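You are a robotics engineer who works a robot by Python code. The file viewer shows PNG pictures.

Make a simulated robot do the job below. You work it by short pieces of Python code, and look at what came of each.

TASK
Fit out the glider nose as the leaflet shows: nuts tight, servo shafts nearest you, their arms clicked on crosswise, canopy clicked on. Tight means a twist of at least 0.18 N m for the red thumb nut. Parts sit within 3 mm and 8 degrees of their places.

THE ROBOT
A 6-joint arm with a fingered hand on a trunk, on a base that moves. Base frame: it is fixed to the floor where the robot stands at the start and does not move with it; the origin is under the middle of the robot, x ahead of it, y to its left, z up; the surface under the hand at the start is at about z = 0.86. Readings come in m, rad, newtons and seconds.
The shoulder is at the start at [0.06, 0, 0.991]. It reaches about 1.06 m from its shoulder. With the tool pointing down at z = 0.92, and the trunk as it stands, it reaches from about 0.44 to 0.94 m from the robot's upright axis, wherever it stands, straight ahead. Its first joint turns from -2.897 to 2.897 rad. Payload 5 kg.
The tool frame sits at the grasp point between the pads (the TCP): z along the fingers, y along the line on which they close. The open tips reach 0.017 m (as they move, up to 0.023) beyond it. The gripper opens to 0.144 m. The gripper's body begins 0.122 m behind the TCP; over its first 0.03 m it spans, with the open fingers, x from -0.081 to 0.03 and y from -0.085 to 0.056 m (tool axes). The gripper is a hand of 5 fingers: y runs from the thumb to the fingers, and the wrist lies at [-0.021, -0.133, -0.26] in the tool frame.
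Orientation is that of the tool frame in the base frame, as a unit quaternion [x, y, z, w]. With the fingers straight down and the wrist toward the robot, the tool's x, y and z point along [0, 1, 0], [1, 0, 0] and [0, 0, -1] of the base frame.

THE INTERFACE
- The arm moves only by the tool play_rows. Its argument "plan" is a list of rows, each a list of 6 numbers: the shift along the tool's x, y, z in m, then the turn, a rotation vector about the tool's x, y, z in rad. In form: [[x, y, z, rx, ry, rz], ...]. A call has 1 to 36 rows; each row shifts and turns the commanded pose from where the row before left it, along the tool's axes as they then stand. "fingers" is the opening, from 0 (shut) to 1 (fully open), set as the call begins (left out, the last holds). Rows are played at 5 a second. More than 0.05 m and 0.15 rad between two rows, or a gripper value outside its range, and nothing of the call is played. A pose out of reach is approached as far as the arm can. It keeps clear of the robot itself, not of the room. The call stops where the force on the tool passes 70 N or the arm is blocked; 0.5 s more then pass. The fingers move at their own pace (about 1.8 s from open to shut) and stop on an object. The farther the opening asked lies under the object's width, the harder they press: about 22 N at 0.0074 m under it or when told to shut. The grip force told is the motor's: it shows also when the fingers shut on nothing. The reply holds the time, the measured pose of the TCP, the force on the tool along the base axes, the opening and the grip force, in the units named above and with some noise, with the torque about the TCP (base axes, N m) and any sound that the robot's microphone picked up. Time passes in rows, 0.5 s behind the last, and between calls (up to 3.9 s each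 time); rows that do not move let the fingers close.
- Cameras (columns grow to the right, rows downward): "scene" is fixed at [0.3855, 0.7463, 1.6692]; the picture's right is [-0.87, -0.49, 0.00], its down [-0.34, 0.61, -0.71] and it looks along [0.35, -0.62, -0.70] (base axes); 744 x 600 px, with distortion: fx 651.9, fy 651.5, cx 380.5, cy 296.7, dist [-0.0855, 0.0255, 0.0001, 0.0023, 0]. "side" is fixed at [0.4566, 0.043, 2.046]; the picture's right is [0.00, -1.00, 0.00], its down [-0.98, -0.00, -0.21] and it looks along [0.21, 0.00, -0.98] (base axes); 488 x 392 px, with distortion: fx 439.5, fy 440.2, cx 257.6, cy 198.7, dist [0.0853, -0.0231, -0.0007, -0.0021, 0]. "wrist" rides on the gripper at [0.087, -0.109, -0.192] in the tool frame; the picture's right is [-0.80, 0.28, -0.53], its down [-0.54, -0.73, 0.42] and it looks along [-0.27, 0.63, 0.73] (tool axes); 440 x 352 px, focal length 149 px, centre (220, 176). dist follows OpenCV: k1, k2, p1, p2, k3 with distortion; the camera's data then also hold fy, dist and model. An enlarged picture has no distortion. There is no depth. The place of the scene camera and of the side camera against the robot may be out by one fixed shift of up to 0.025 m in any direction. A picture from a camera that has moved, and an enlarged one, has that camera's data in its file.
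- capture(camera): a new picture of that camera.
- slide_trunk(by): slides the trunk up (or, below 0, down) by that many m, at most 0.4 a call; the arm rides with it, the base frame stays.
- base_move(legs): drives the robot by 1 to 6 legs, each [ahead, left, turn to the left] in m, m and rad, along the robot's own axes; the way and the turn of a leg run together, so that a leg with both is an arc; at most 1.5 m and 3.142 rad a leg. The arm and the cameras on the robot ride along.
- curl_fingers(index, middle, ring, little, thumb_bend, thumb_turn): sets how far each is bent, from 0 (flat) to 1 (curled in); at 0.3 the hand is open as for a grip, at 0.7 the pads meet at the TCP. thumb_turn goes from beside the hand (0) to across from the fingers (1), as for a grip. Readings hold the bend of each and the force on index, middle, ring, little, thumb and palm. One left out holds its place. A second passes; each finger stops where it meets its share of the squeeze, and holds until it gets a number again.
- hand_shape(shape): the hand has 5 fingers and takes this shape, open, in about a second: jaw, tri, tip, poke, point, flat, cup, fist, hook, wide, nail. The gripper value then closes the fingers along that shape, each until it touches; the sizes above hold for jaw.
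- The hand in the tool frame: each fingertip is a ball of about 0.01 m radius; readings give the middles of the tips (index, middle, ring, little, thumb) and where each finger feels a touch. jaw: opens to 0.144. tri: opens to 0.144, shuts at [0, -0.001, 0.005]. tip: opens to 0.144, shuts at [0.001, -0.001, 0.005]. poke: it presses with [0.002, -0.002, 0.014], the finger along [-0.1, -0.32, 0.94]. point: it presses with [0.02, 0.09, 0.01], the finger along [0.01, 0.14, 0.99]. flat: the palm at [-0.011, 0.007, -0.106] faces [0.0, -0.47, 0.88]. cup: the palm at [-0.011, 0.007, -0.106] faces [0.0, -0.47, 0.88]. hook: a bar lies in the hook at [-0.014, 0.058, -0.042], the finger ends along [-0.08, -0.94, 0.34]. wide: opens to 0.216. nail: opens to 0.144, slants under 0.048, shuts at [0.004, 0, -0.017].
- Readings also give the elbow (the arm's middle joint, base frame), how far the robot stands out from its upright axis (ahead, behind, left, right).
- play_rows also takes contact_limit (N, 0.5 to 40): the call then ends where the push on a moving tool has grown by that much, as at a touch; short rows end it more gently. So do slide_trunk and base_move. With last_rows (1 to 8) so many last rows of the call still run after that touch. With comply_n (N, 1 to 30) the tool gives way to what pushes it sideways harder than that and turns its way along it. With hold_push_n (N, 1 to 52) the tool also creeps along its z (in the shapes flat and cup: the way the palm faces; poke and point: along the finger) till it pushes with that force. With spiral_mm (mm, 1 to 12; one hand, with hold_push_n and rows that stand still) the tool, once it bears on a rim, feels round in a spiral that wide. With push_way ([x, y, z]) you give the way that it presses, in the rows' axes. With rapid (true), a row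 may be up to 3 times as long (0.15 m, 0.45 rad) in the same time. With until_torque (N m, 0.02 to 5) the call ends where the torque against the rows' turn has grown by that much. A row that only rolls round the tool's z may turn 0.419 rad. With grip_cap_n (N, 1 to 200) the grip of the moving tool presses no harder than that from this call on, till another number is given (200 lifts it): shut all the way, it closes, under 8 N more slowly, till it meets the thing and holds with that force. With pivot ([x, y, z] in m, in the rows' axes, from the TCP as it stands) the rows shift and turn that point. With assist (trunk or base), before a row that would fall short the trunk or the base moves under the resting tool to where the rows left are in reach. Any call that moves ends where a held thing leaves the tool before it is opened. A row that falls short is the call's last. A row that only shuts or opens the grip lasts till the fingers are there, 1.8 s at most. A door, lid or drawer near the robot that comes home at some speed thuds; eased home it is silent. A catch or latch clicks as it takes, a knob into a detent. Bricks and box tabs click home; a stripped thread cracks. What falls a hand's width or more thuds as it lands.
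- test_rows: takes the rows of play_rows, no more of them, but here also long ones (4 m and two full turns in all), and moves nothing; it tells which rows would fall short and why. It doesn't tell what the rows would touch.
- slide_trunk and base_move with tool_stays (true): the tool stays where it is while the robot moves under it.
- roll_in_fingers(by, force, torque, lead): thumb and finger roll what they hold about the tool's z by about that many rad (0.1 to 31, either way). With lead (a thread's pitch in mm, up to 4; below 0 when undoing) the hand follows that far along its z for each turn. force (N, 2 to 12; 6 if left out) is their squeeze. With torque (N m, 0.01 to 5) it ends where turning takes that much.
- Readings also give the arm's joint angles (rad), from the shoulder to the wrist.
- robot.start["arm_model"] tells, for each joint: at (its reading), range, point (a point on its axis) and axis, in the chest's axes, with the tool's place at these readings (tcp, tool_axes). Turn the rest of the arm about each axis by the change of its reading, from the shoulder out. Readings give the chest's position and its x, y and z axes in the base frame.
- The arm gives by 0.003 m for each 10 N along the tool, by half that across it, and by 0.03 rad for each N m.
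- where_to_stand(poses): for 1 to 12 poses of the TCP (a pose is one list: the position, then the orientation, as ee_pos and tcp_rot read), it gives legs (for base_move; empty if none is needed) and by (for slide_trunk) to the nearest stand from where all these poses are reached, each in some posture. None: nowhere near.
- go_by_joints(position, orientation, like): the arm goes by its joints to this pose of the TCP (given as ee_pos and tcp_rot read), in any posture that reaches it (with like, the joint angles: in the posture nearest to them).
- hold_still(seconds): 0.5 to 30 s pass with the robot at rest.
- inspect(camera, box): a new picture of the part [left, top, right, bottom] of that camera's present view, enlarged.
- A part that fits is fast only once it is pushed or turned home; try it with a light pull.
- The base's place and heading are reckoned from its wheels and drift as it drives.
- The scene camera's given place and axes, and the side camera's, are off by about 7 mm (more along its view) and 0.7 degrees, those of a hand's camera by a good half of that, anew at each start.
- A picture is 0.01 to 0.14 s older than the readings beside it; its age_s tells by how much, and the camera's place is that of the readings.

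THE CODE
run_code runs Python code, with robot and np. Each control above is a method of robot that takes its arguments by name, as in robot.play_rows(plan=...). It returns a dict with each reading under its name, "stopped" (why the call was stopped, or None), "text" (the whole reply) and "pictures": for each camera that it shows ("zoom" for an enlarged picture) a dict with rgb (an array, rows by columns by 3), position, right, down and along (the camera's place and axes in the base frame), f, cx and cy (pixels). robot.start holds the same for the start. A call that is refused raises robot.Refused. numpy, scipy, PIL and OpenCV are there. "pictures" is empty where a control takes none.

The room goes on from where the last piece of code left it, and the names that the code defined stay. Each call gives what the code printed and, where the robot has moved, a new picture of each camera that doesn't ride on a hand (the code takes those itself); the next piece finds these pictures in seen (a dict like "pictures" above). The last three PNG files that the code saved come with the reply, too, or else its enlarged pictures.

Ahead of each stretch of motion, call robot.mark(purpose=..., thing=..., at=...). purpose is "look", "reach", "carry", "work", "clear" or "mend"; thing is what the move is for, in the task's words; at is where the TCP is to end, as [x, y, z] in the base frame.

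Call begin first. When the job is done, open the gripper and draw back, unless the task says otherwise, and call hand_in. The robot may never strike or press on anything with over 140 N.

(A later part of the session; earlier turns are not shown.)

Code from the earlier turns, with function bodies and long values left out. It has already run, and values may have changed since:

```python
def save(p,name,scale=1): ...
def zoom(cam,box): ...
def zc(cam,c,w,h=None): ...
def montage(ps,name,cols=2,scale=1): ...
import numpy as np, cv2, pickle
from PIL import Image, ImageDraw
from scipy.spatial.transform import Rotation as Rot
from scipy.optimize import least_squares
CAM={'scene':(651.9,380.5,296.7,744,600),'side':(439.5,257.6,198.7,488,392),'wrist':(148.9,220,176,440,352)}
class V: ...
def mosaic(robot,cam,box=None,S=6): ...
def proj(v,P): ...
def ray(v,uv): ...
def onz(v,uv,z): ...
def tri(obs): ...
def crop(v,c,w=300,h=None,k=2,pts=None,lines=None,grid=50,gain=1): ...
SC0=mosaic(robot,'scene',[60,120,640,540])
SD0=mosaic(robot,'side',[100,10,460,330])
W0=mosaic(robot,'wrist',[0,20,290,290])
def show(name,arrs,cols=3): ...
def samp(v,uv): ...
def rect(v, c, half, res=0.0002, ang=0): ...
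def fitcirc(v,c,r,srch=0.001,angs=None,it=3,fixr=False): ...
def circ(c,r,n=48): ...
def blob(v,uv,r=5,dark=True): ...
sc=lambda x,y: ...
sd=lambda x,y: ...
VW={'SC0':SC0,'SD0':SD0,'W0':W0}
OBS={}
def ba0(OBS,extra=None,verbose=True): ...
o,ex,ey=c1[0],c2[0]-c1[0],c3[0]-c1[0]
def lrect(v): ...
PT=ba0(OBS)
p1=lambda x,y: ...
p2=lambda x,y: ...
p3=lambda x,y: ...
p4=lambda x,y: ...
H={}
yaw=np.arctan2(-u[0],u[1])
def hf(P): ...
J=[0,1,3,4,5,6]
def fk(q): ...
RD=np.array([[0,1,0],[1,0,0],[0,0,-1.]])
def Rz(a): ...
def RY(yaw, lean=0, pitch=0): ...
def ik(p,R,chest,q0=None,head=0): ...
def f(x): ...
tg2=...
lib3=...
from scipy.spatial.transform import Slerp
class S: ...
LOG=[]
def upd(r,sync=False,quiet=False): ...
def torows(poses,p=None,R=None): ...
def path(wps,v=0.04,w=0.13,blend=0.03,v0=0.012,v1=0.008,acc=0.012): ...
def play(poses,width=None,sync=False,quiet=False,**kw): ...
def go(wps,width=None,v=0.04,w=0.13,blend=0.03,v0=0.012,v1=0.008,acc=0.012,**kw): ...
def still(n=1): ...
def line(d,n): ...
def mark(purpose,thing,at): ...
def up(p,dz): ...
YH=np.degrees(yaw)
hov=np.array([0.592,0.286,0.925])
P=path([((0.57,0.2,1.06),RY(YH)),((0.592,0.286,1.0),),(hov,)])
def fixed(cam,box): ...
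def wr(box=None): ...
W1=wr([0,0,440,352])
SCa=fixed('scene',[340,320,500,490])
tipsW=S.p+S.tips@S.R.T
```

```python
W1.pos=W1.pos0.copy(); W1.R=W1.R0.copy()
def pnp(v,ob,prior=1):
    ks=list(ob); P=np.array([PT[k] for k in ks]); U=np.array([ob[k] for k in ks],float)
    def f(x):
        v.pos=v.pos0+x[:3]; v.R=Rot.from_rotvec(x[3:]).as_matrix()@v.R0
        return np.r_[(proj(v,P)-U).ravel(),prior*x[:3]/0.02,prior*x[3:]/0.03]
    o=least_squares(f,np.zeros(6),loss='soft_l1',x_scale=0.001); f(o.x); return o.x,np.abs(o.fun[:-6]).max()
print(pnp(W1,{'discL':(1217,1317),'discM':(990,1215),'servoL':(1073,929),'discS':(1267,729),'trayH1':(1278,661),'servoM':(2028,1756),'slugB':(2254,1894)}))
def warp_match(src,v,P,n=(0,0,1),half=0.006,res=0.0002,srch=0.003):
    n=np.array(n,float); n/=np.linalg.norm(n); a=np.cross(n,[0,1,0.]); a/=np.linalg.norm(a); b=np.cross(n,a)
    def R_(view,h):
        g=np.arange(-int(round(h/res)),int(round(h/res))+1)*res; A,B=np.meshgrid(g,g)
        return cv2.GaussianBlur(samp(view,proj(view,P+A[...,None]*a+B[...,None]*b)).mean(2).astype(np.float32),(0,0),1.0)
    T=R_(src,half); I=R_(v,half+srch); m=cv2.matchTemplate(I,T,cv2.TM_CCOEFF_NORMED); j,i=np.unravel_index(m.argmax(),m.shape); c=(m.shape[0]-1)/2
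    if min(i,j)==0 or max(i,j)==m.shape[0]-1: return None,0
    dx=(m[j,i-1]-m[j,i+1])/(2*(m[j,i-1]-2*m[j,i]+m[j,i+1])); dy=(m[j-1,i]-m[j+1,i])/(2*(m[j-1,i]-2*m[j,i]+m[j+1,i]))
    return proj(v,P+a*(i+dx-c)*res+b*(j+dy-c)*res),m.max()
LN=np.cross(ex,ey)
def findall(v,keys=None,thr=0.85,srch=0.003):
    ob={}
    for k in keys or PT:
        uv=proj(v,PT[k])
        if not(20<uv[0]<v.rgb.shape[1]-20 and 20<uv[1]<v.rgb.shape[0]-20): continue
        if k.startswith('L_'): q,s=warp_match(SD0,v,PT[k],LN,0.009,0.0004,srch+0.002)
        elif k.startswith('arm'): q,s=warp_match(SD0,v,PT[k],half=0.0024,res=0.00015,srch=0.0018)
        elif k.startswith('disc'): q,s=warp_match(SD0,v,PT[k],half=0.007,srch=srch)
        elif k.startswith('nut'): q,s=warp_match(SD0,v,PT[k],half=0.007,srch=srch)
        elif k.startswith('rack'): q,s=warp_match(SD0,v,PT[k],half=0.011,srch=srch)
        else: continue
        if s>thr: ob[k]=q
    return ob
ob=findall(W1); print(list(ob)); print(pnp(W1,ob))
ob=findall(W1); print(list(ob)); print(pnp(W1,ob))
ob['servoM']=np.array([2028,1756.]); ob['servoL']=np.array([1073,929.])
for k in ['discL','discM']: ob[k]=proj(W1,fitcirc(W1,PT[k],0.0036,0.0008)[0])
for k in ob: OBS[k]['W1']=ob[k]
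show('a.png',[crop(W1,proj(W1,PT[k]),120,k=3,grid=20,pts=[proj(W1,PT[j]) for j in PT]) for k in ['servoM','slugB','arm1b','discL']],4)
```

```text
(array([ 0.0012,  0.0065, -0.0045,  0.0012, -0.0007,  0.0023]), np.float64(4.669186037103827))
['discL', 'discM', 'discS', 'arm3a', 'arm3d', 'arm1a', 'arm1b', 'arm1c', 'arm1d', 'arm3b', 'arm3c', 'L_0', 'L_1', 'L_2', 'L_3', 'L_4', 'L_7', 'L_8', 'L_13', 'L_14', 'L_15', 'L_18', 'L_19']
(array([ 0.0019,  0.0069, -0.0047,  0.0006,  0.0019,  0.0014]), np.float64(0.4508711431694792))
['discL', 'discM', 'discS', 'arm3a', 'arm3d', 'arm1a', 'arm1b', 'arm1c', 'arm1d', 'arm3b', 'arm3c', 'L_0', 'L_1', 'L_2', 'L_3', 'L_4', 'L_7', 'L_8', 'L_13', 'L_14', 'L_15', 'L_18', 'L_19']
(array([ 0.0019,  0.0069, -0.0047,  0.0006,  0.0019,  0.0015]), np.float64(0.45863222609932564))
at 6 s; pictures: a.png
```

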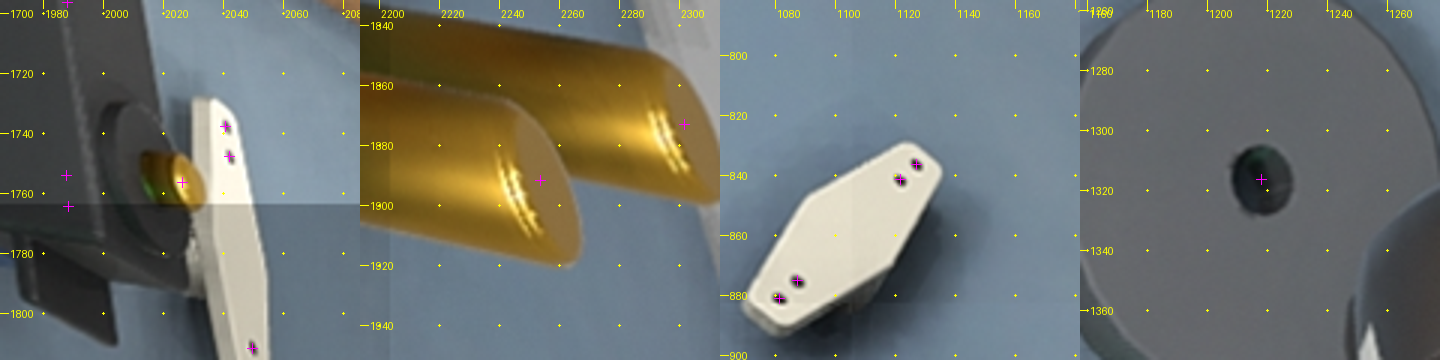

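```python
from scipy.sparse import lil_matrix
MOUNT=np.zeros(6)
EXTRA=[]
def ba(verbose=True):
    global PT,MOUNT
    names=list(OBS); ws=[k for k in VW if k.startswith('W')]
    P0=np.array([PT[k] if k in PT else tri([(VW[v],uv) for v,uv in OBS[k].items()])[0] for k in names])
    nc=21+6*len(ws)
    def setc(x):
        for i,v in enumerate([SC0,SD0]):
            v.pos=v.pos0+x[6*i:6*i+3]; v.R=Rot.from_rotvec(x[6*i+3:6*i+6]).as_matrix()@v.R0
        for i,k in enumerate(ws):
            v=VW[k]; e=x[21+6*i:27+6*i]
            v.pos=v.pos0+v.R0@x[12:15]+e[:3]; v.R=Rot.from_rotvec(e[3:]).as_matrix()@v.R0@Rot.from_rotvec(x[15:18]).as_matrix()
    idx={v:[i for i,k in enumerate(names) if v in OBS[k]] for v in VW}; UV={v:np.array([OBS[names[i]][v] for i in idx[v]]) for v in VW}
    def f(x):
        setc(x); P=x[nc:].reshape(-1,3); r=[]
        for v in VW:
            if len(idx[v]): r+=list(((proj(VW[v],P[idx[v]])-UV[v])/0.4).ravel())
        s=x[18:21]
        r+=list((x[0:3]-s)/0.006)+list((x[6:9]-s)/0.006)+list(s/0.014)+list(x[12:15]/0.003)+list(x[3:6]/0.008)+list(x[9:12]/0.008)+list(x[15:18]/0.005)
        r+=list((x[21:nc].reshape(-1,6)/np.array([.0006]*3+[.002]*3)).ravel())
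        D=dict(zip(names,P))
        for grp in [['discL','discM','discS'],['nutA','nutB','nutC'],['trayH1','trayH2'],['slugA','slugB','slugC'],['servoM','servoL','servoR'],['arm1a','arm2a','arm3a','arm1d','arm2d','arm3d']]:
            z=np.array([D[g][2] for g in grp]); r+=list((z-z.mean())/0.0002)
        for fn in EXTRA: r+=list(fn(D))
        return np.array(r)
    x0=np.r_[np.zeros(nc),P0.ravel()]
    if hasattr(S,'bax'): x0[:len(S.bax)]=S.bax
    o=least_squares(f,x0,loss='soft_l1',x_scale=0.001); setc(o.x); S.bax=o.x[:nc]
    PT=dict(zip(names,o.x[nc:].reshape(-1,3))); MOUNT=o.x[12:18]
    if verbose:
        print((o.x[:nc].reshape(-1,3)*1000).round(1).tolist(),o.cost)
        for k in ['discL','discM','discS','nutA','nutB','nutC','trayH1','trayH2','slugA','rack2','arm1a','arm1d','arm3a','arm3d']: print(k,PT[k])
for k in ['stud0','stud1']: pass
ba()
print(np.linalg.norm(PT['trayH1']-PT['trayH2']),np.linalg.norm(PT['arm1a']-PT['arm1d']),np.linalg.norm(PT['rack1']-PT['rack3']))
SCa.pos=SC0.pos;SCa.R=SC0.R
show('a.png',[crop(v,proj(v,tipsW[i]),w,k=600/w,grid=20,pts=proj(v,tipsW),gain=1.5) for v,w in ((SCa,300),(W1,240)) for i in (0,4)],2)
```

```text
[[10.7, -22.0, -1.6], [3.7, 7.3, -0.6], [8.1, -7.7, 5.1], [7.6, -3.9, 5.8], [-0.5, -0.2, -0.2], [0.4, -2.0, -0.6], [8.7, -11.9, 1.5], [-0.1, 0.1, 0.4], [0.3, -0.9, -0.4], [0.0, -0.1, -0.4], [0.0, 1.0, 0.6]] 23.609393889189082
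discL [0.5888 0.2815 0.8643]
discM [0.5904 0.3567 0.8644]
discS [0.8598 0.3348 0.8644]
nutA [0.5797 0.1375 0.8684]
nutB [0.8068 0.151  0.8684]
nutC [ 0.7009 -0.4025  0.8685]
trayH1 [0.916  0.3433 0.859 ]
trayH2 [1.1168 0.3212 0.859 ]
slugA [0.5814 0.1932 0.901 ]
rack2 [ 0.6629 -0.1207  0.9085]
arm1a [0.7465 0.3706 0.8653]
arm1d [0.7153 0.3776 0.8653]
arm3a [ 0.5567 -0.1598  0.8654]
arm3d [ 0.5258 -0.1517  0.8654]
0.20196906781651602 0.031981792428493985 0.04597081882752466
at 6 s; pictures: a.png
```

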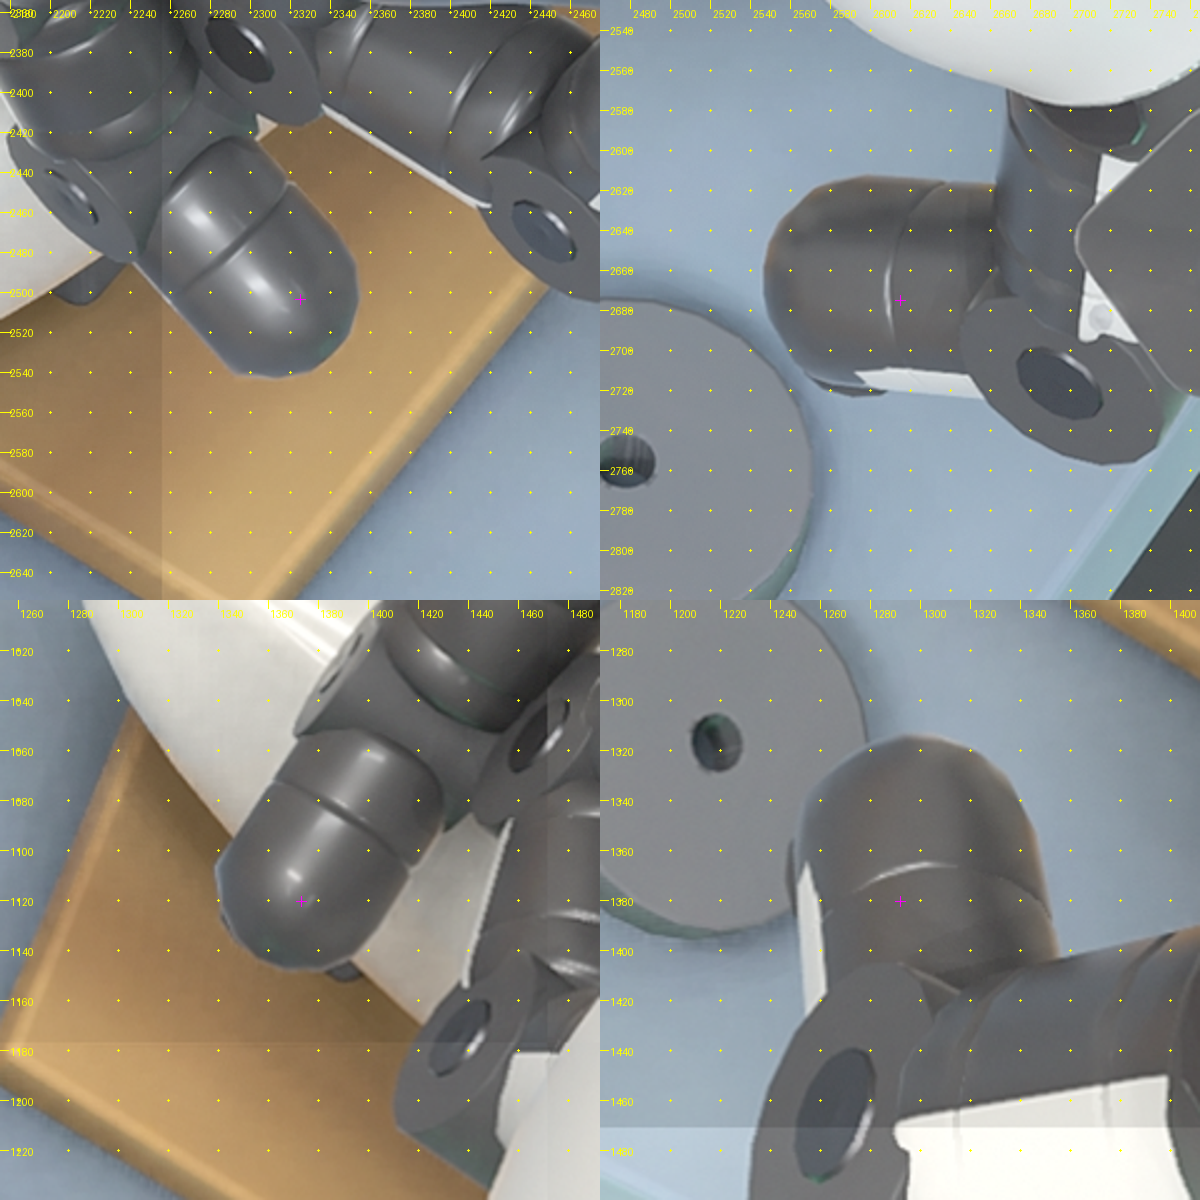

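```python
EXTRA.append(lambda D:[(np.linalg.norm(D['trayH1']-D['trayH2'])-0.202)/0.0001,(np.linalg.norm(D['rack1']-D['rack3'])-0.046)/0.0001])
ba(False); SCa.pos=SC0.pos;SCa.R=SC0.R
for a,b in [((2312,2500),(1373,1113.5)),((2597,2663),(1299,1364)),((2694,2716),(1266,1465)),((2211,2453),(1392,1026)),((2447,2469),(1436,1176))]:
    P,e=tri([(SCa,a),(W1,b)]); print(S.R.T@(P-S.p),S.cR.T@(P-S.cp),e)
print(S.tips[[0,4]])
print(W1.cR.T@(W1.pos0-W1.cp))
print(S.r['text'])
```

```text
[ 0.0006  0.0412 -0.0081] [-0.0002  0.0418 -0.0096] [array([-0.1,  0.1]), array([0.1, 0. ])]
[-0.0015 -0.033  -0.008 ] [-0.0019 -0.0323 -0.0093] [array([-0. ,  0.4]), array([ 0.3, -0.1])]
[ 0.0071 -0.0612 -0.0253] [ 0.0068 -0.0605 -0.0267] [array([0., 0.]), array([ 0., -0.])]
[ 0.0093  0.0624 -0.0192] [ 0.0085  0.0631 -0.0207] [array([ 0.8, -2. ]), array([-1.7, -0.2])]
[-0.0047  0.0098 -0.0404] [-0.0054  0.0104 -0.0418] [array([-0.2,  0.3]), array([0.3, 0.1])]
[[ 0.0007  0.0376 -0.0101]
 [ 0.001  -0.0388 -0.0122]]
[ 0.0874 -0.1086 -0.1937]
t: 5.7
ee_pos: [0.5926, 0.2854, 0.9264]
tcp_rot: [0.746, 0.666, 0.001, 0.0]
ft_force: [-0.7, 1.1, 0.1]
ft_torque: [-0.03, 0.0, -0.02]
grip_width: 0.0538
gripper_force: 0.0
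shape: nail
bend: [0.61, 0.93, 0.95, 0.96, 0.48, 1.0]
finger forces: [0.1, 0.0, 0.0, 0.0, 0.1, 0.1]
fingertips: [[0.0007, 0.0376, -0.0101], [-0.013, -0.0047, -0.067], [-0.0357, -0.0093, -0.0797], [-0.0518, -0.012, -0.0886], [0.001, -0.0388, -0.0122]]
joint angles: [-0.613, 0.171, 0.0, 1.854, -0.873, 0.829, 0.925]
elbow: [0.143, 0.0568, 1.3354]
joints allow a turn about the tool's z of: [1.92, -0.349]
trunk travel left (down, up): [-0.4, 0.19]
robot x, y, heading: [0.0025, 0.0005, -0.0]
stands out: [0.683, 0.319, 0.405, 0.319]
chest position: [0.0007, 0.0017, 0.9906]
chest axes: [[1.0, 0.0, -0.0007], [0.0, 1.0, -0.0011], [0.0007, 0.0011, 1.0]]
at 6 s; pictures: none, as the robot has not moved
```

```python
tipmid=W1.tp+W1.tR@(S.tips[[0,4]].mean(0)+[-0.0002,0,0.0008])
def ex_tips(D):
    SCa.pos=SC0.pos;SCa.R=SC0.R
    a=tri([(SCa,(2312,2500)),(W1,(1373,1113.5))])[0]; b=tri([(SCa,(2597,2663)),(W1,(1299,1364))])[0]
    return ((a+b)/2-tipmid)/0.0008
EXTRA.append(ex_tips); ba()
HO={'stud0':{'SC0':p1(264.5,506),'SD0':p2(1127,358),'W0':p3(350,987)},
'stud1':{'SC0':p1(457,268),'SD0':p2(1360,378),'W0':p3(554,1119)},
'f1_FL':{'SC0':p1(263,263),'SD0':p2(1365,240),'W0':p3(654,1107)},
'f1_FR':{'SC0':p1(299,228),'SD0':p2(1407,245),'W0':p3(686,1132)},
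'f1_NL':{'SC0':p1(614,451),'SD0':p2(1324,544),'W0':p3(411,1215)},
'f1_NR':{'SC0':p1(649,412),'SD0':p2(1368,548),'W0':p3(447,1242)},
'f1_NLb':{'SC0':p1(608,569),'SD0':p2(1335,563)},
'bb_FL':{'SC0':p1(353,202),'SD0':p2(1468,263),'W0':p3(728,1187)},
'bb_FR':{'SC0':p1(483,68),'SD0':p2(1636,282),'W0':p3(854,1287)},
'bb_NL':{'SC0':p1(684,377),'SD0':p2(1432,555),'W0':p3(508,1295)},
'bb_NR':{'SC0':p1(809,237),'SD0':p2(1600,573),'W0':p3(650,1400)},
'rim_nF':{'SD0':p2(1009,170),'W0':p3(383,866)}}
def rehull(pr=False):
    global yaw,YH,ZT
    for k,o in HO.items(): H[k]=tri([(VW[v],uv) for v,uv in o.items()])[0]
    u=H['stud0']-PT['rack2']; yaw=np.arctan2(-u[0],u[1]); YH=np.degrees(yaw); ZT=PT['trayH1'][2]-0.003
    if pr:
        print(YH,ZT)
        for k in HO: print(k,H[k],(hf(H[k])*1000).round(1))
def hw(u,v,z): return np.array([H['stud1'][0]+u*np.cos(yaw)-v*np.sin(yaw),H['stud1'][1]+u*np.sin(yaw)+v*np.cos(yaw),z])
rehull(True)
zr=H['f1_FL'][2]
show('a.png',[rect(SD0,hw(0,0.03,zr),(0.06,0.08),0.0002,yaw)],1)
CM_p=np.mean([v.tR.T@(v.pos-v.tp) for v in (W0,W1)],0); CM_R=Rot.from_matrix([v.tR.T@v.R for v in (W0,W1)]).mean().as_matrix(); print(CM_p)
```

```text
[[6.4, -20.3, 0.8], [3.7, 7.4, -0.5], [4.0, -6.3, 7.6], [7.7, -3.7, 5.9], [-1.5, 1.4, -4.8], [0.3, -2.1, -0.6], [4.7, -10.7, 3.7], [-0.0, 0.2, 0.4], [0.3, -0.9, -0.3], [-0.1, -0.2, -0.4], [-0.0, 1.1, 0.6]] 24.789712175983066
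discL [0.5845 0.2831 0.8664]
discM [0.5861 0.3583 0.8665]
discS [0.8556 0.3364 0.8665]
nutA [0.5754 0.139  0.8704]
nutB [0.8026 0.1526 0.8705]
nutC [ 0.6966 -0.4011  0.8706]
trayH1 [0.9118 0.3449 0.8611]
trayH2 [1.1126 0.3228 0.8611]
slugA [0.5771 0.1948 0.9031]
rack2 [ 0.6586 -0.1193  0.9106]
arm1a [0.7422 0.3722 0.8674]
arm1d [0.711  0.3792 0.8674]
arm3a [ 0.5524 -0.1584  0.8675]
arm3d [ 0.5215 -0.1503  0.8675]
-6.206230926808255 0.8580715493070586
stud0 [0.6916 0.1838 0.9303] [  0.   51.9 930.3]
stud1 [0.6859 0.1322 0.9383] [  0.    0.  938.3]
f1_FL [0.7203 0.1332 0.9217] [ 34.1   4.7 921.7]
f1_FR [0.719  0.1239 0.9222] [ 33.8  -4.7 922.2]
f1_NL [0.6529 0.1405 0.9214] [-33.8   4.7 921.4]
f1_NR [0.6516 0.131  0.9221] [-34.   -4.9 922.1]
f1_NLb [0.6529 0.1406 0.8928] [-33.7   4.8 892.8]
bb_FL [0.7162 0.1106 0.9171] [ 32.4 -18.2 917.1]
bb_FR [0.7119 0.0735 0.9174] [ 32.1 -55.6 917.4]
bb_NL [0.6516 0.1175 0.9169] [-32.6 -18.3 916.9]
bb_NR [0.6475 0.0808 0.9176] [-32.6 -55.3 917.6]
rim_nF [0.7358 0.2125 0.9214] [ 40.9  85.2 921.4]
[ 0.0887 -0.114  -0.1938]
at 6 s; pictures: a.png
```

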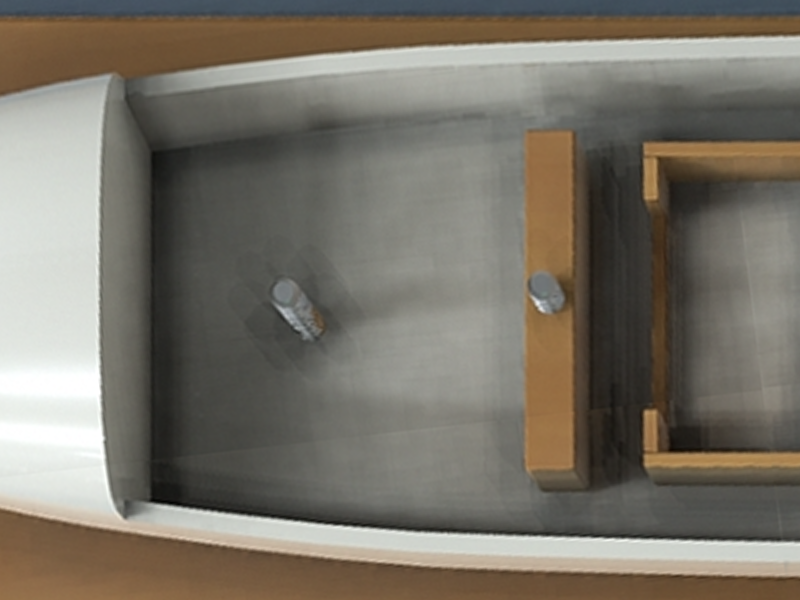

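```python
def truepose(v):
    R=v.R@CM_R.T; return v.pos-R@CM_p,R
def touch(depth,n,lim=3,**kw):
    return play(line([0,0,-depth],n),contact_limit=lim,**kw)
g=PT['discL'].copy(); g[2]=ZT; R=RY(YH); g=g-R@np.array([0.001,-0.0004,0])
mark('reach','large nose weight disc',g)
go([(up(g,0.035),R),(up(g,0.007),)],v=0.02,v1=0.005,blend=0.015)
touch(0.012,6); print(S.tips[[0,4]])
```

```text
t 6.9 p [0.5838 0.281  0.8662] err mm [-1.  -1.1  1.1] rot [-1.  1. -5.] F [-0.1, 0.5, -0.3] T [-0.01, 0.02, 0.0] w 0.0538 g 0.0 ff [0.1, 0.0, 0.0, 0.0, 0.1, 0.0] stop None ["joints allow a turn about the tool's z of: [3.316, -0.349]"]
t 8.0 p [0.584  0.282  0.8653] err mm [0. 0. 0.] rot [0. 0. 0.] F [-0.3, 0.0, 0.4] T [0.0, -0.05, -0.01] w 0.0537 g 0.2 ff [0.4, 0.1, 0.0, 0.0, 0.0, 0.0] stop stopped in row 3: the force on the tool changed by as much as was asked; the commanded pose now lies on the row's line, as far along as the tool got ['touch: [[0.0003, 0.0467, -0.0044], -, -, -, -]', "joints allow a turn about the tool's z of: [3.316, -0.349]", "stopped in row 3: the force on the tool changed by as much as was asked; the commanded pose now lies on the row's line, as far along as the tool got"]
[[ 0.0007  0.0376 -0.0101]
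 [ 0.001  -0.0388 -0.0122]]
at 8 s; pictures: scene, side
```

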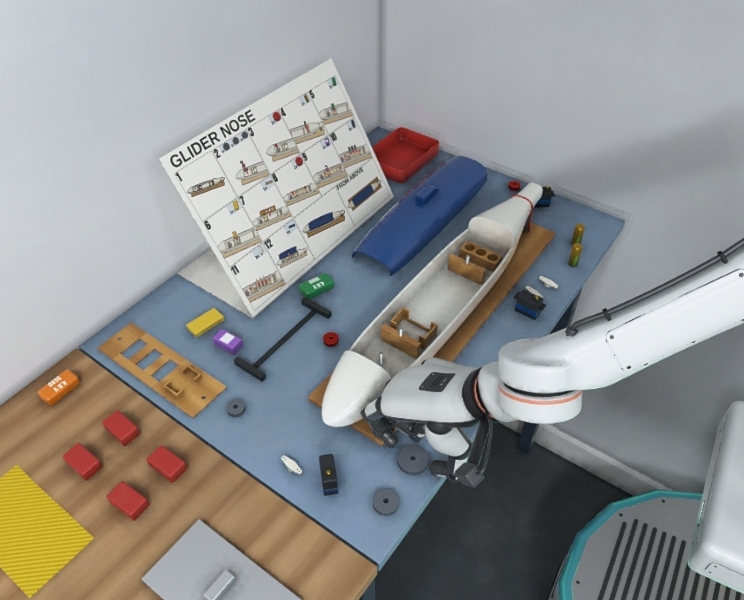

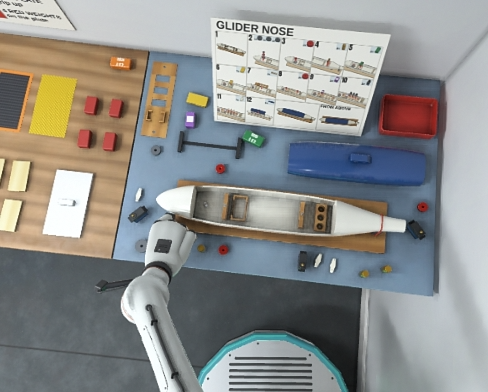

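```python
def box_at(cam,P,w,h=None):
    b=SC0 if cam=='scene' else SD0; c=proj(b,P)/6; h=h or w
    f,cx,cy,_,_=CAM[cam]; r2=((c[0]-cx)**2+(c[1]-cy)**2)/f**2; k1=-0.0855 if cam=='scene' else 0.0853
    c=np.array([cx,cy])+(c-[cx,cy])*(1+k1*r2)
    return [int(c[0]-w/2),int(c[1]-h/2),int(c[0]+w/2),int(c[1]+h/2)]
def scv(P,w=100,h=90): return fixed('scene',box_at('scene',P,w,h))
def sdv(P,w=70,h=60): return fixed('side',box_at('side',P,w,h))
def wrv(box=(150,150,290,260)):
    v=wr(list(box)); v.pos=v.pos0+v.R0@MOUNT[:3]; v.R=v.R0@Rot.from_rotvec(MOUNT[3:]).as_matrix(); return v
a=scv(S.p); b=wrv()
show('a.png',[crop(a,proj(a,S.p),600,k=1,gain=1.3),crop(b,proj(b,S.p),400,k=1.5,gain=1.3)],2)
bc=tri([(SC0,sc(947,984)),(SD0,sd(251,712)),(W0,(229,591))]); print(bc,hf(bc[0]),hf(PT['discL']))
```

```text
(array([0.6335, 0.2834, 0.8662]), [array([-2.4, -2.6]), array([-1.1,  1.4]), array([0.8, 1.1])]) [-0.0684  0.1446  0.8662] [-0.1172  0.139   0.8664]
at 8 s; pictures: a.png
```

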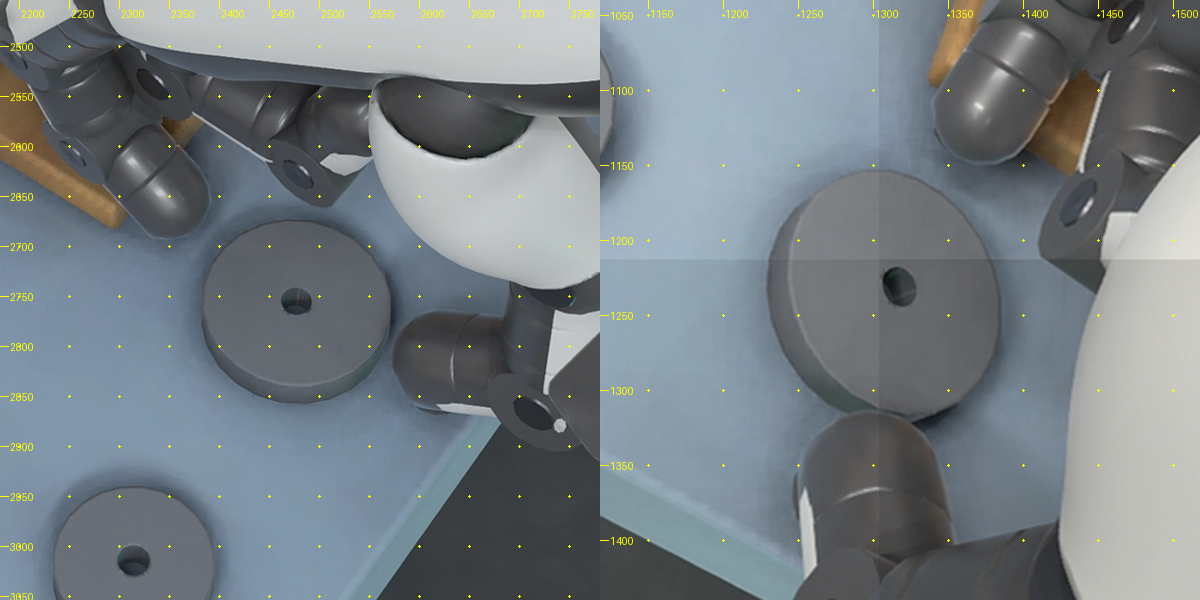

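```python
eu=np.array([np.cos(yaw),np.sin(yaw),0]); ev=np.array([-np.sin(yaw),np.cos(yaw),0])
S.cR=RY(YH); S.cp=np.array([g[0],g[1],0.8642])
q=S.cp-0.004*eu+0.001*ev
mark('reach','large nose weight disc',[q[0],q[1],ZT])
P=[(S.cp+(q-S.cp)*0.5,S.cR),(q-[0,0,0.001],S.cR)]+[(q-[0,0,0.001+0.002*i],S.cR) for i in range(1,7)]
play(P,width=0.0495,contact_limit=3); print(S.tips[[0,4]])
```

```text
t 10.0 p [0.5814 0.2829 0.8579] err mm [0. 0. 0.] rot [0. 0. 0.] F [-0.3, 0.6, 1.0] T [-0.01, -0.08, 0.03] w 0.0497 g 0.0 ff [1.6, 0.0, 0.1, 0.0, 0.0, 0.0] stop stopped in row 7: the force on the tool changed by as much as was asked; the commanded pose now lies on the row's line, as far along as the tool got ['touch: [[0.0011, 0.0515, -0.0124], -, -, -, -]', "joints allow a turn about the tool's z of: [3.316, -0.349]", "stopped in row 7: the force on the tool changed by as much as was asked; the commanded pose now lies on the row's line, as far along as the tool got"]
[[ 0.0019  0.0333 -0.0151]
 [ 0.0013 -0.0363 -0.0162]]
at 10 s; pictures: scene, side
```

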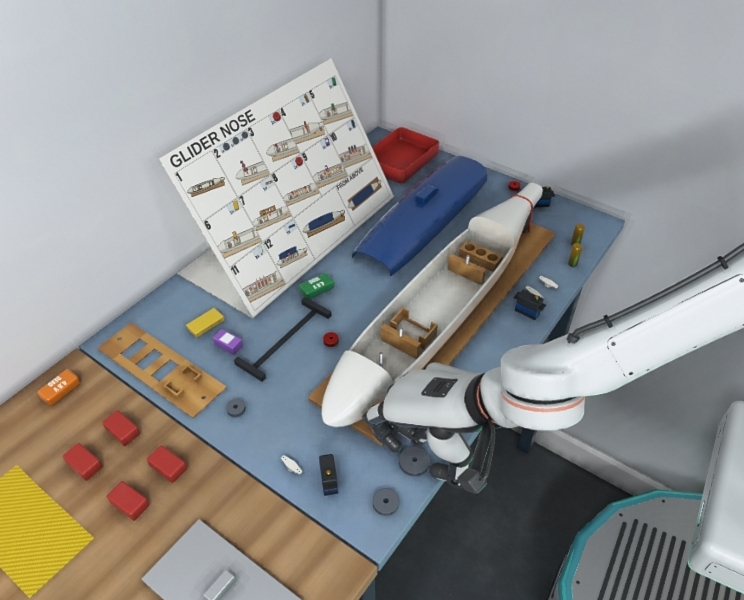

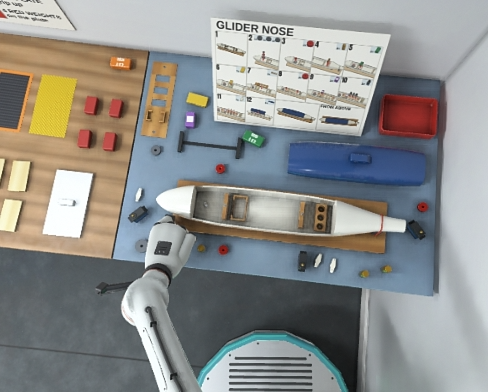

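```python
S.cR=RY(YH)
q=up(g,0.036)-0.02*eu
mark('mend','large nose weight disc',q)
go([(up(S.cp,0.015),),(q,)],v=0.02,blend=0.01)
upd(robot.hand_shape(shape='tip')); print(S.tips)
mark('reach','large nose weight disc',up(g,0.015))
play([(q,S.cR)]*2+path([(up(g,0.036),),(up(g,0.030),)],v=0.006,v0=0.004,v1=0.004,blend=0.005),width=0.054); print(S.tips,S.r['bend'])
a=scv(S.p); b=wrv()
show('a.png',[crop(a,proj(a,S.p),600,k=1,gain=1.3),crop(b,proj(b,S.p),400,k=1.5,gain=1.3)],2)
```

```text
t 11.2 p [0.5636 0.2822 0.8946] err mm [-1.3 -2.   0.5] rot [-0. -3. -2.] F [0.7, 0.5, -0.2] T [0.01, -0.02, 0.05] w 0.0493 g 0.1 ff [0.1, 0.0, 0.1, 0.1, 0.0, 0.0] stop None ["joints allow a turn about the tool's z of: [3.316, -0.349]"]
t 12.1 p [0.5638 0.2822 0.8941] err mm [-1.1 -2.   0. ] rot [ 1. -1. -2.] F [1.0, 0.3, 0.9] T [0.03, -0.01, 0.0] w 0.1321 g 0.0 ff [0.0, 0.1, 0.1, 0.0, 0.1, 0.0] stop None []
[[-0.0001  0.0811  0.0037]
 [-0.013  -0.0047 -0.067 ]
 [-0.0357 -0.0093 -0.0797]
 [-0.0527 -0.0115 -0.0887]
 [ 0.0011 -0.0815  0.0029]]
t 15.4 p [0.5855 0.2827 0.8869] err mm [ 0.7  0.6 -1.2] rot [0. 0. 1.] F [0.0, -0.2, 0.2] T [-0.01, -0.01, -0.01] w 0.053 g 0.0 ff [0.1, 0.0, 0.1, 0.1, 0.0, 0.1] stop None ["joints allow a turn about the tool's z of: [2.269, -0.349]"]
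[[-0.0009  0.0378  0.0056]
 [-0.012  -0.0054 -0.0667]
 [-0.0357 -0.0093 -0.0797]
 [-0.0527 -0.0115 -0.0887]
 [ 0.0003 -0.0384  0.0037]] [0.54, 0.93, 0.95, 0.96, 0.55, 1.0]
at 15 s; pictures: scene, side, a.png
```

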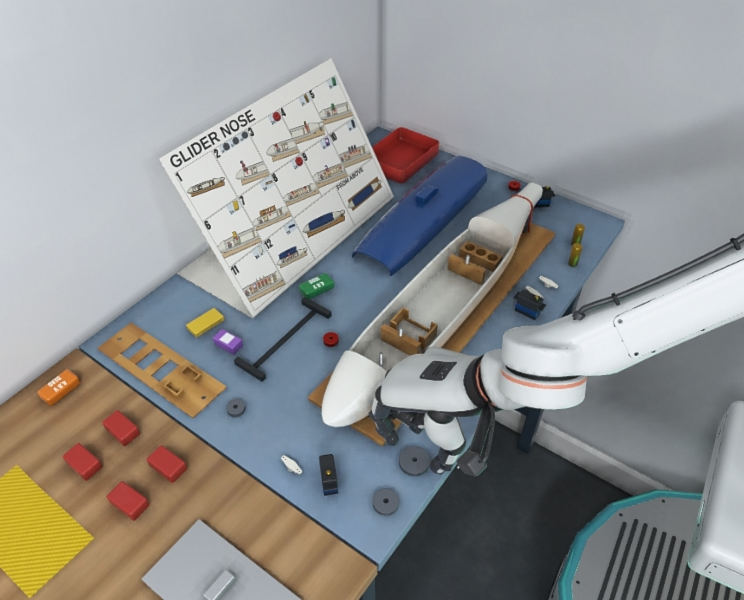

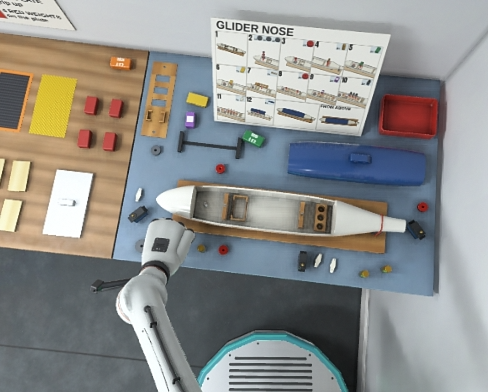

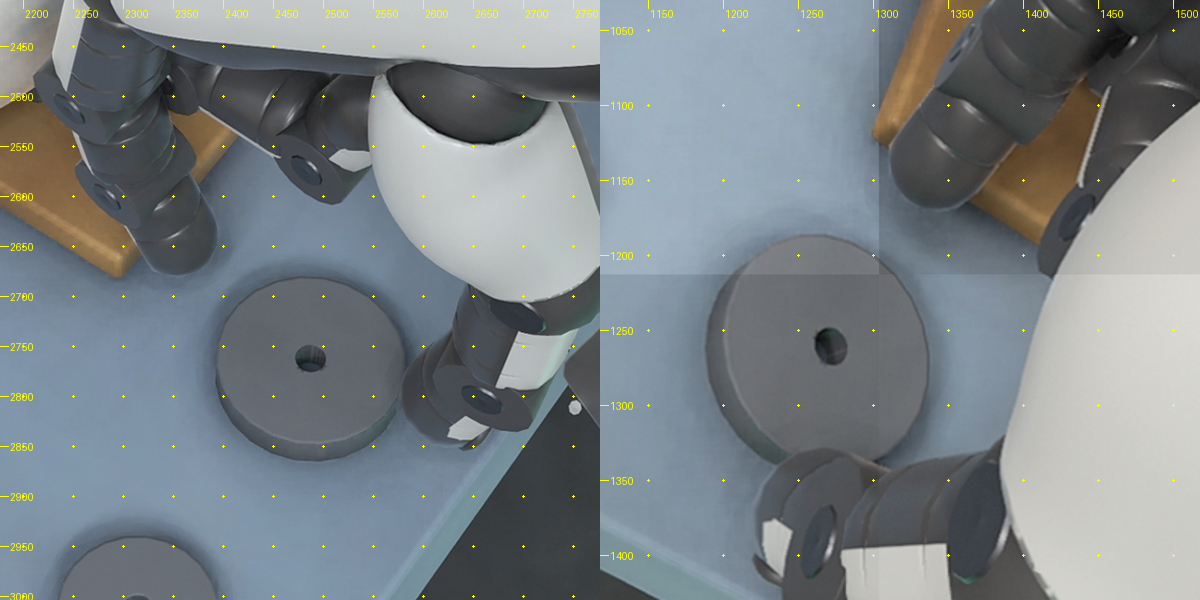

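```python
def findc(v,c,r,z=None,srch=0.004):
    c=np.array(c,float)
    c,_,e=fitcirc(v,c,r,srch,fixr=True); c,r2,e=fitcirc(v,c,r,0.0008); return c,r2,e
dL=onz(a,(2487,2762),PT['discL'][2]); dL,r_,e=fitcirc(a,dL,0.00357,0.0008); print(dL,r_,e)
ob={'discM':proj(b,fitcirc(b,PT['discM'],0.00357,0.0012)[0])}
for A,B in [((2353,2638),(1343,1137)),((2628,2803),(1267,1375)),((2661,2803),(1264,1389)),((2284,2602),(1357,1058))]:
    P,e=tri([(a,A),(b,B)]); print(S.R.T@(P-S.p),e)
R=RY(YH); g=dL.copy(); g[2]=ZT+0.0155; g=g-R@np.array([-0.0003,-0.0003,0])
mark('reach','large nose weight disc',g)
play(path([(up(g,0.004),R)],v=0.005,v0=0.005,v1=0.003)+[(up(g,0.004-0.0015*i),R) for i in range(1,7)],contact_limit=3)
```

```text
[0.5816 0.2836 0.8664] 0.0035703129979296646 0.03494097867240039
[-0.0015  0.0356  0.0071] [array([-0.1,  0.2]), array([0.2, 0. ])]
[ 0.0018 -0.0415 -0.0016] [array([ 0.1, -2.8]), array([-2.5,  0.5])]
[ 0.0146 -0.0554 -0.0321] [array([0. , 0.3]), array([ 0.3, -0.1])]
[ 0.0108  0.0468 -0.0128] [array([-0.6,  1.5]), array([1.3, 0.1])]
t 16.9 p [0.5814 0.2819 0.8779] err mm [0. 0. 0.] rot [0. 0. 0.] F [0.3, 0.9, 0.5] T [-0.03, -0.03, 0.01] w 0.0532 g 0.0 ff [0.4, 0.0, 0.0, 0.0, 0.1, 0.0] stop stopped in row 5: the force on the tool changed by as much as was asked; the commanded pose now lies on the row's line, as far along as the tool got ['touch: [[0.0047, 0.04, 0.0181], -, -, -, -]', "joints allow a turn about the tool's z of: [3.316, -0.349]", "stopped in row 5: the force on the tool changed by as much as was asked; the commanded pose now lies on the row's line, as far along as the tool got"]
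at 17 s; pictures: scene, side
```

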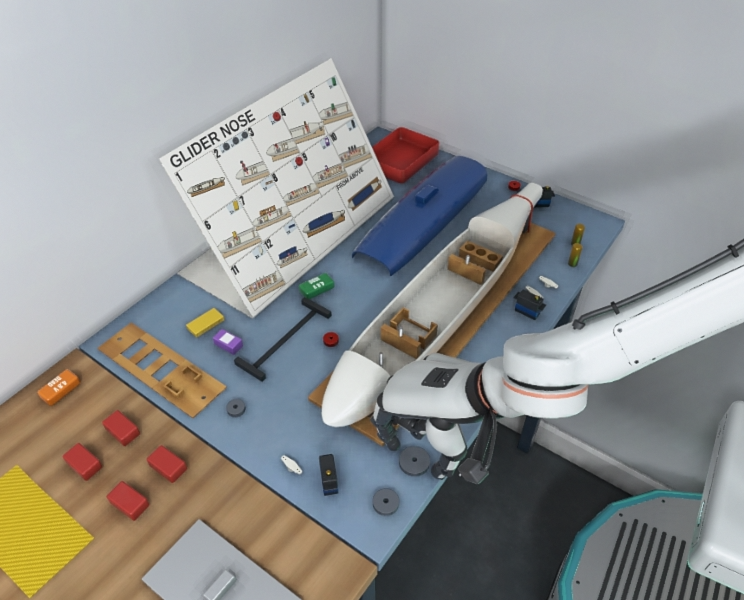

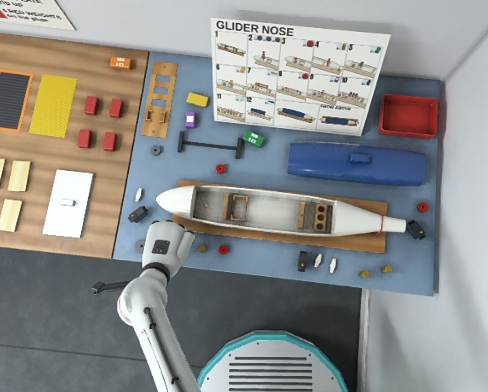

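```python
S.cR=RY(YH); S.cp=np.array([g[0],g[1],0.8770])
RP=RY(YH,0,-1.2)
play([(up(S.cp,-0.0005),RP)]+[(up(S.cp,-0.0005),RP)]*3,width=0,grip_cap_n=7,hold_push_n=3,sync=False); print(S.tips[[0,4]])
a=scv(S.p); b=wrv()
show('a.png',[crop(a,proj(a,S.p),400,k=1.5,gain=1.3),crop(b,proj(b,S.p),300,k=2,gain=1.3)],2)
```

```text
t 18.2 p [0.5812 0.2829 0.8778] err mm [-0.7 -1.   1.3] rot [ 4.  1. -4.] F [-0.6, -0.8, 3.0] T [0.0, -0.02, 0.04] w 0.0376 g 4.8 ff [4.3, 0.0, 0.0, 0.0, 3.6, 0.1] stop None ['mean force: [-1.24, -0.09, 3.68]', 'touch: [[-0.0001, 0.0203, 0.009], -, -, -, [0.0016, -0.0233, 0.0095]]', "joints allow a turn about the tool's z of: [3.316, -0.349]"]
[[ 0.0012  0.0265  0.0055]
 [ 0.0001 -0.0299  0.0045]]
at 18 s; pictures: scene, side, a.png
```

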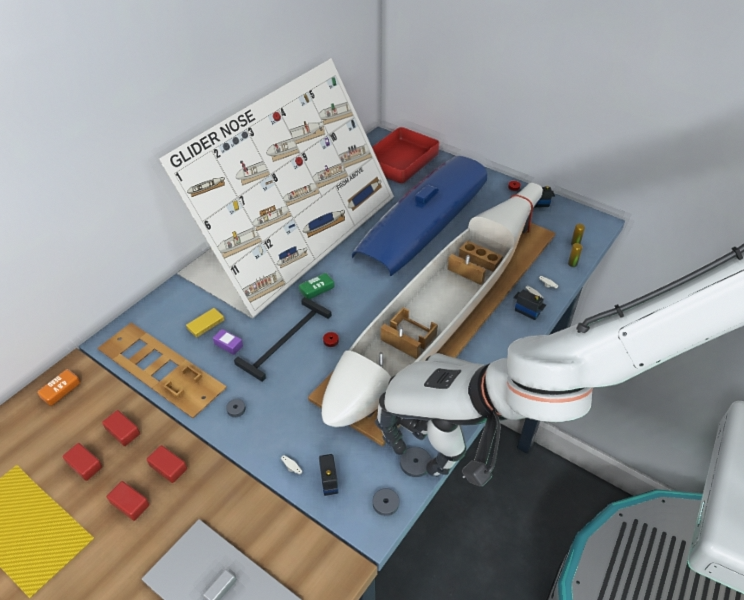

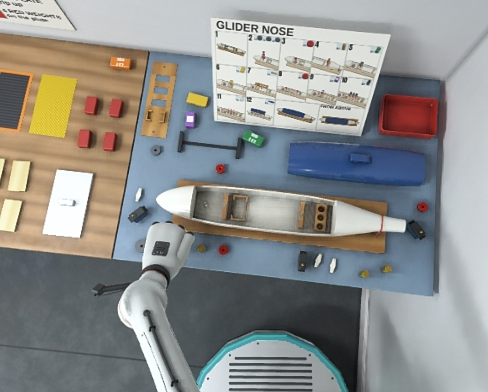

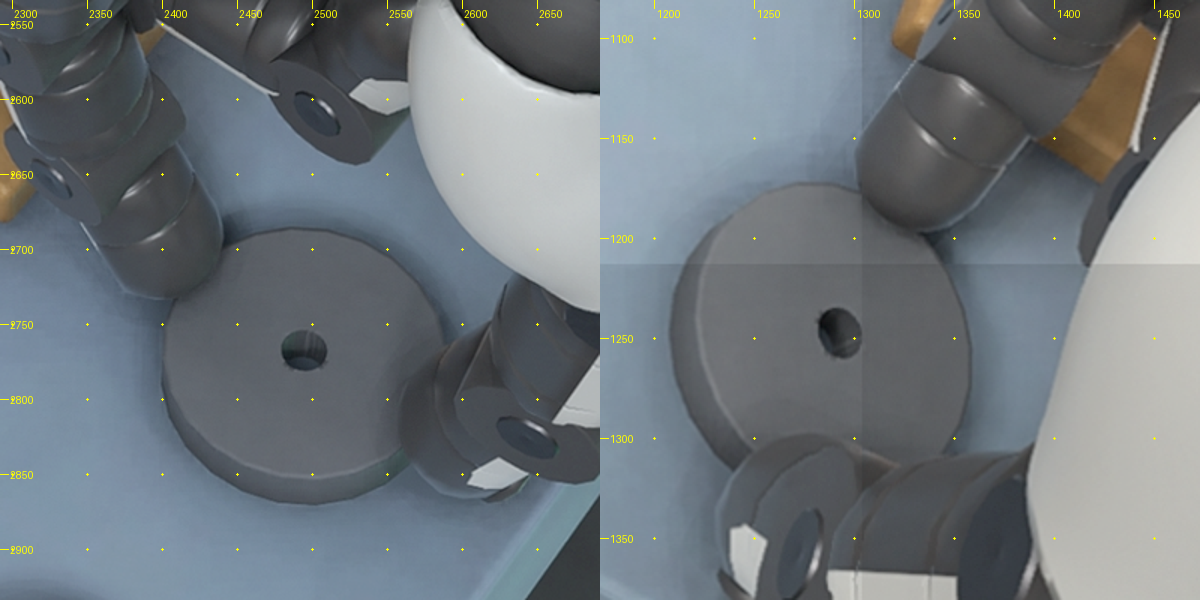

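```python
S.cp=np.array([g[0],g[1],0.8765])
mark('carry','large nose weight disc',up(H['stud0'],0.03))
play([(up(S.cp,z),RP) for z in (0.001,0.003,0.007,0.013,0.02)],grip_cap_n=10); print(S.tips[[0,4]])
a=scv(S.p); b=wrv()
show('a.png',[crop(a,proj(a,S.p),400,k=1.5,gain=1.3),crop(b,proj(b,S.p),300,k=2,gain=1.3)],2)
```

```text
t 19.7 p [0.5811 0.2817 0.8873] err mm [0. 0. 0.] rot [0. 0. 0.] F [0.4, -0.6, -0.8] T [0.02, 0.01, 0.01] w 0.0194 g 0.1 ff [0.1, 0.0, 0.0, 0.0, 0.1, 0.0] stop stopped in row 5: the held thing left the tool; the commanded pose is now the measured one ["joints allow a turn about the tool's z of: [3.316, -0.349]", 'stopped in row 5: the held thing left the tool; the commanded pose is now the measured one']
[[ 0.0013  0.0199  0.0054]
 [ 0.0002 -0.0219  0.0047]]
at 20 s; pictures: scene, side, a.png
```

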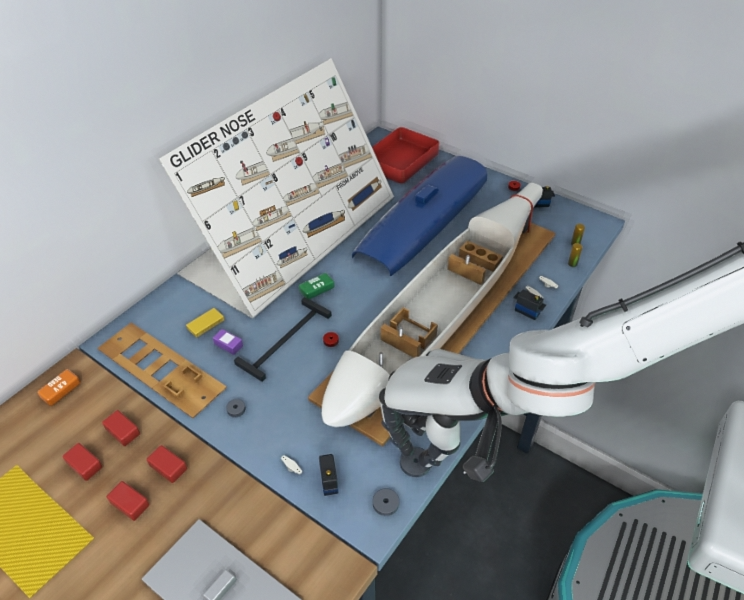

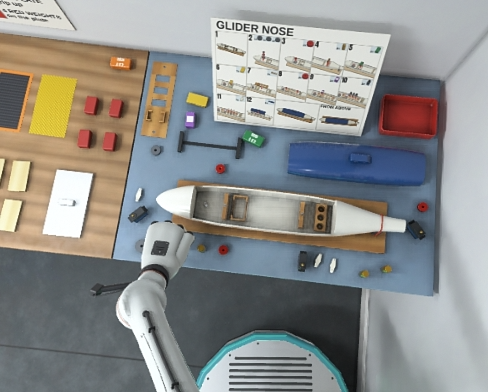

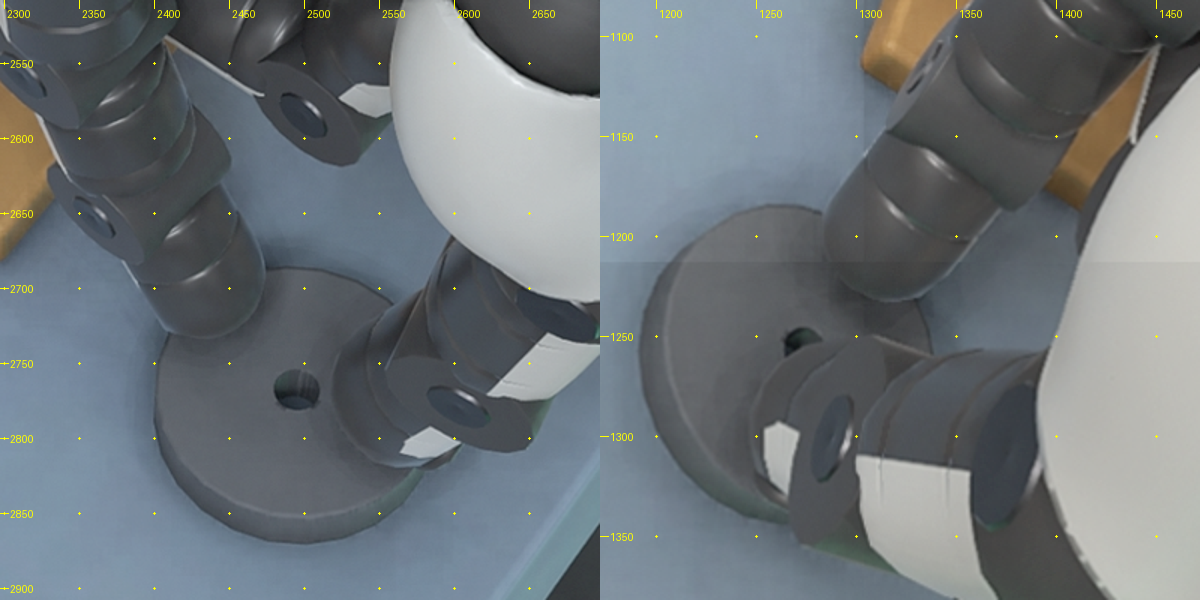

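```python
dL=onz(a,(2495,2767),PT['discL'][2]); dL,r_,e=fitcirc(a,dL,0.00357,0.0008); print(dL,r_,e,hf(dL))
show('a.png',[rect(SD0,hw(-0.115,0.15,ZT+0.010),(0.07,0.09),0.0002,yaw)],1)
print(hf(onz(SD0,sd(30,832),ZT)),hf(onz(SC0,sc(1110,1120),ZT)))
for yy in (5,10,14,20,40,84):
    print(yy,robot.test_rows(plan=torows([(up(dL,0.0),RY(yy))]))['text'].split('\n')[0])
```

```text
[0.5795 0.2841 0.8664] 0.003554590910590952 0.039267598818132826 [-0.1223  0.1394  0.8664]
[-0.165   0.2822  0.8581] [-0.1673  0.1554  0.8581]
5 every row is in reach
10 every row is in reach
14 every row is in reach
20 every row is in reach
40 every row is in reach
84 every row is in reach
at 20 s; pictures: scene, side, a.png
```

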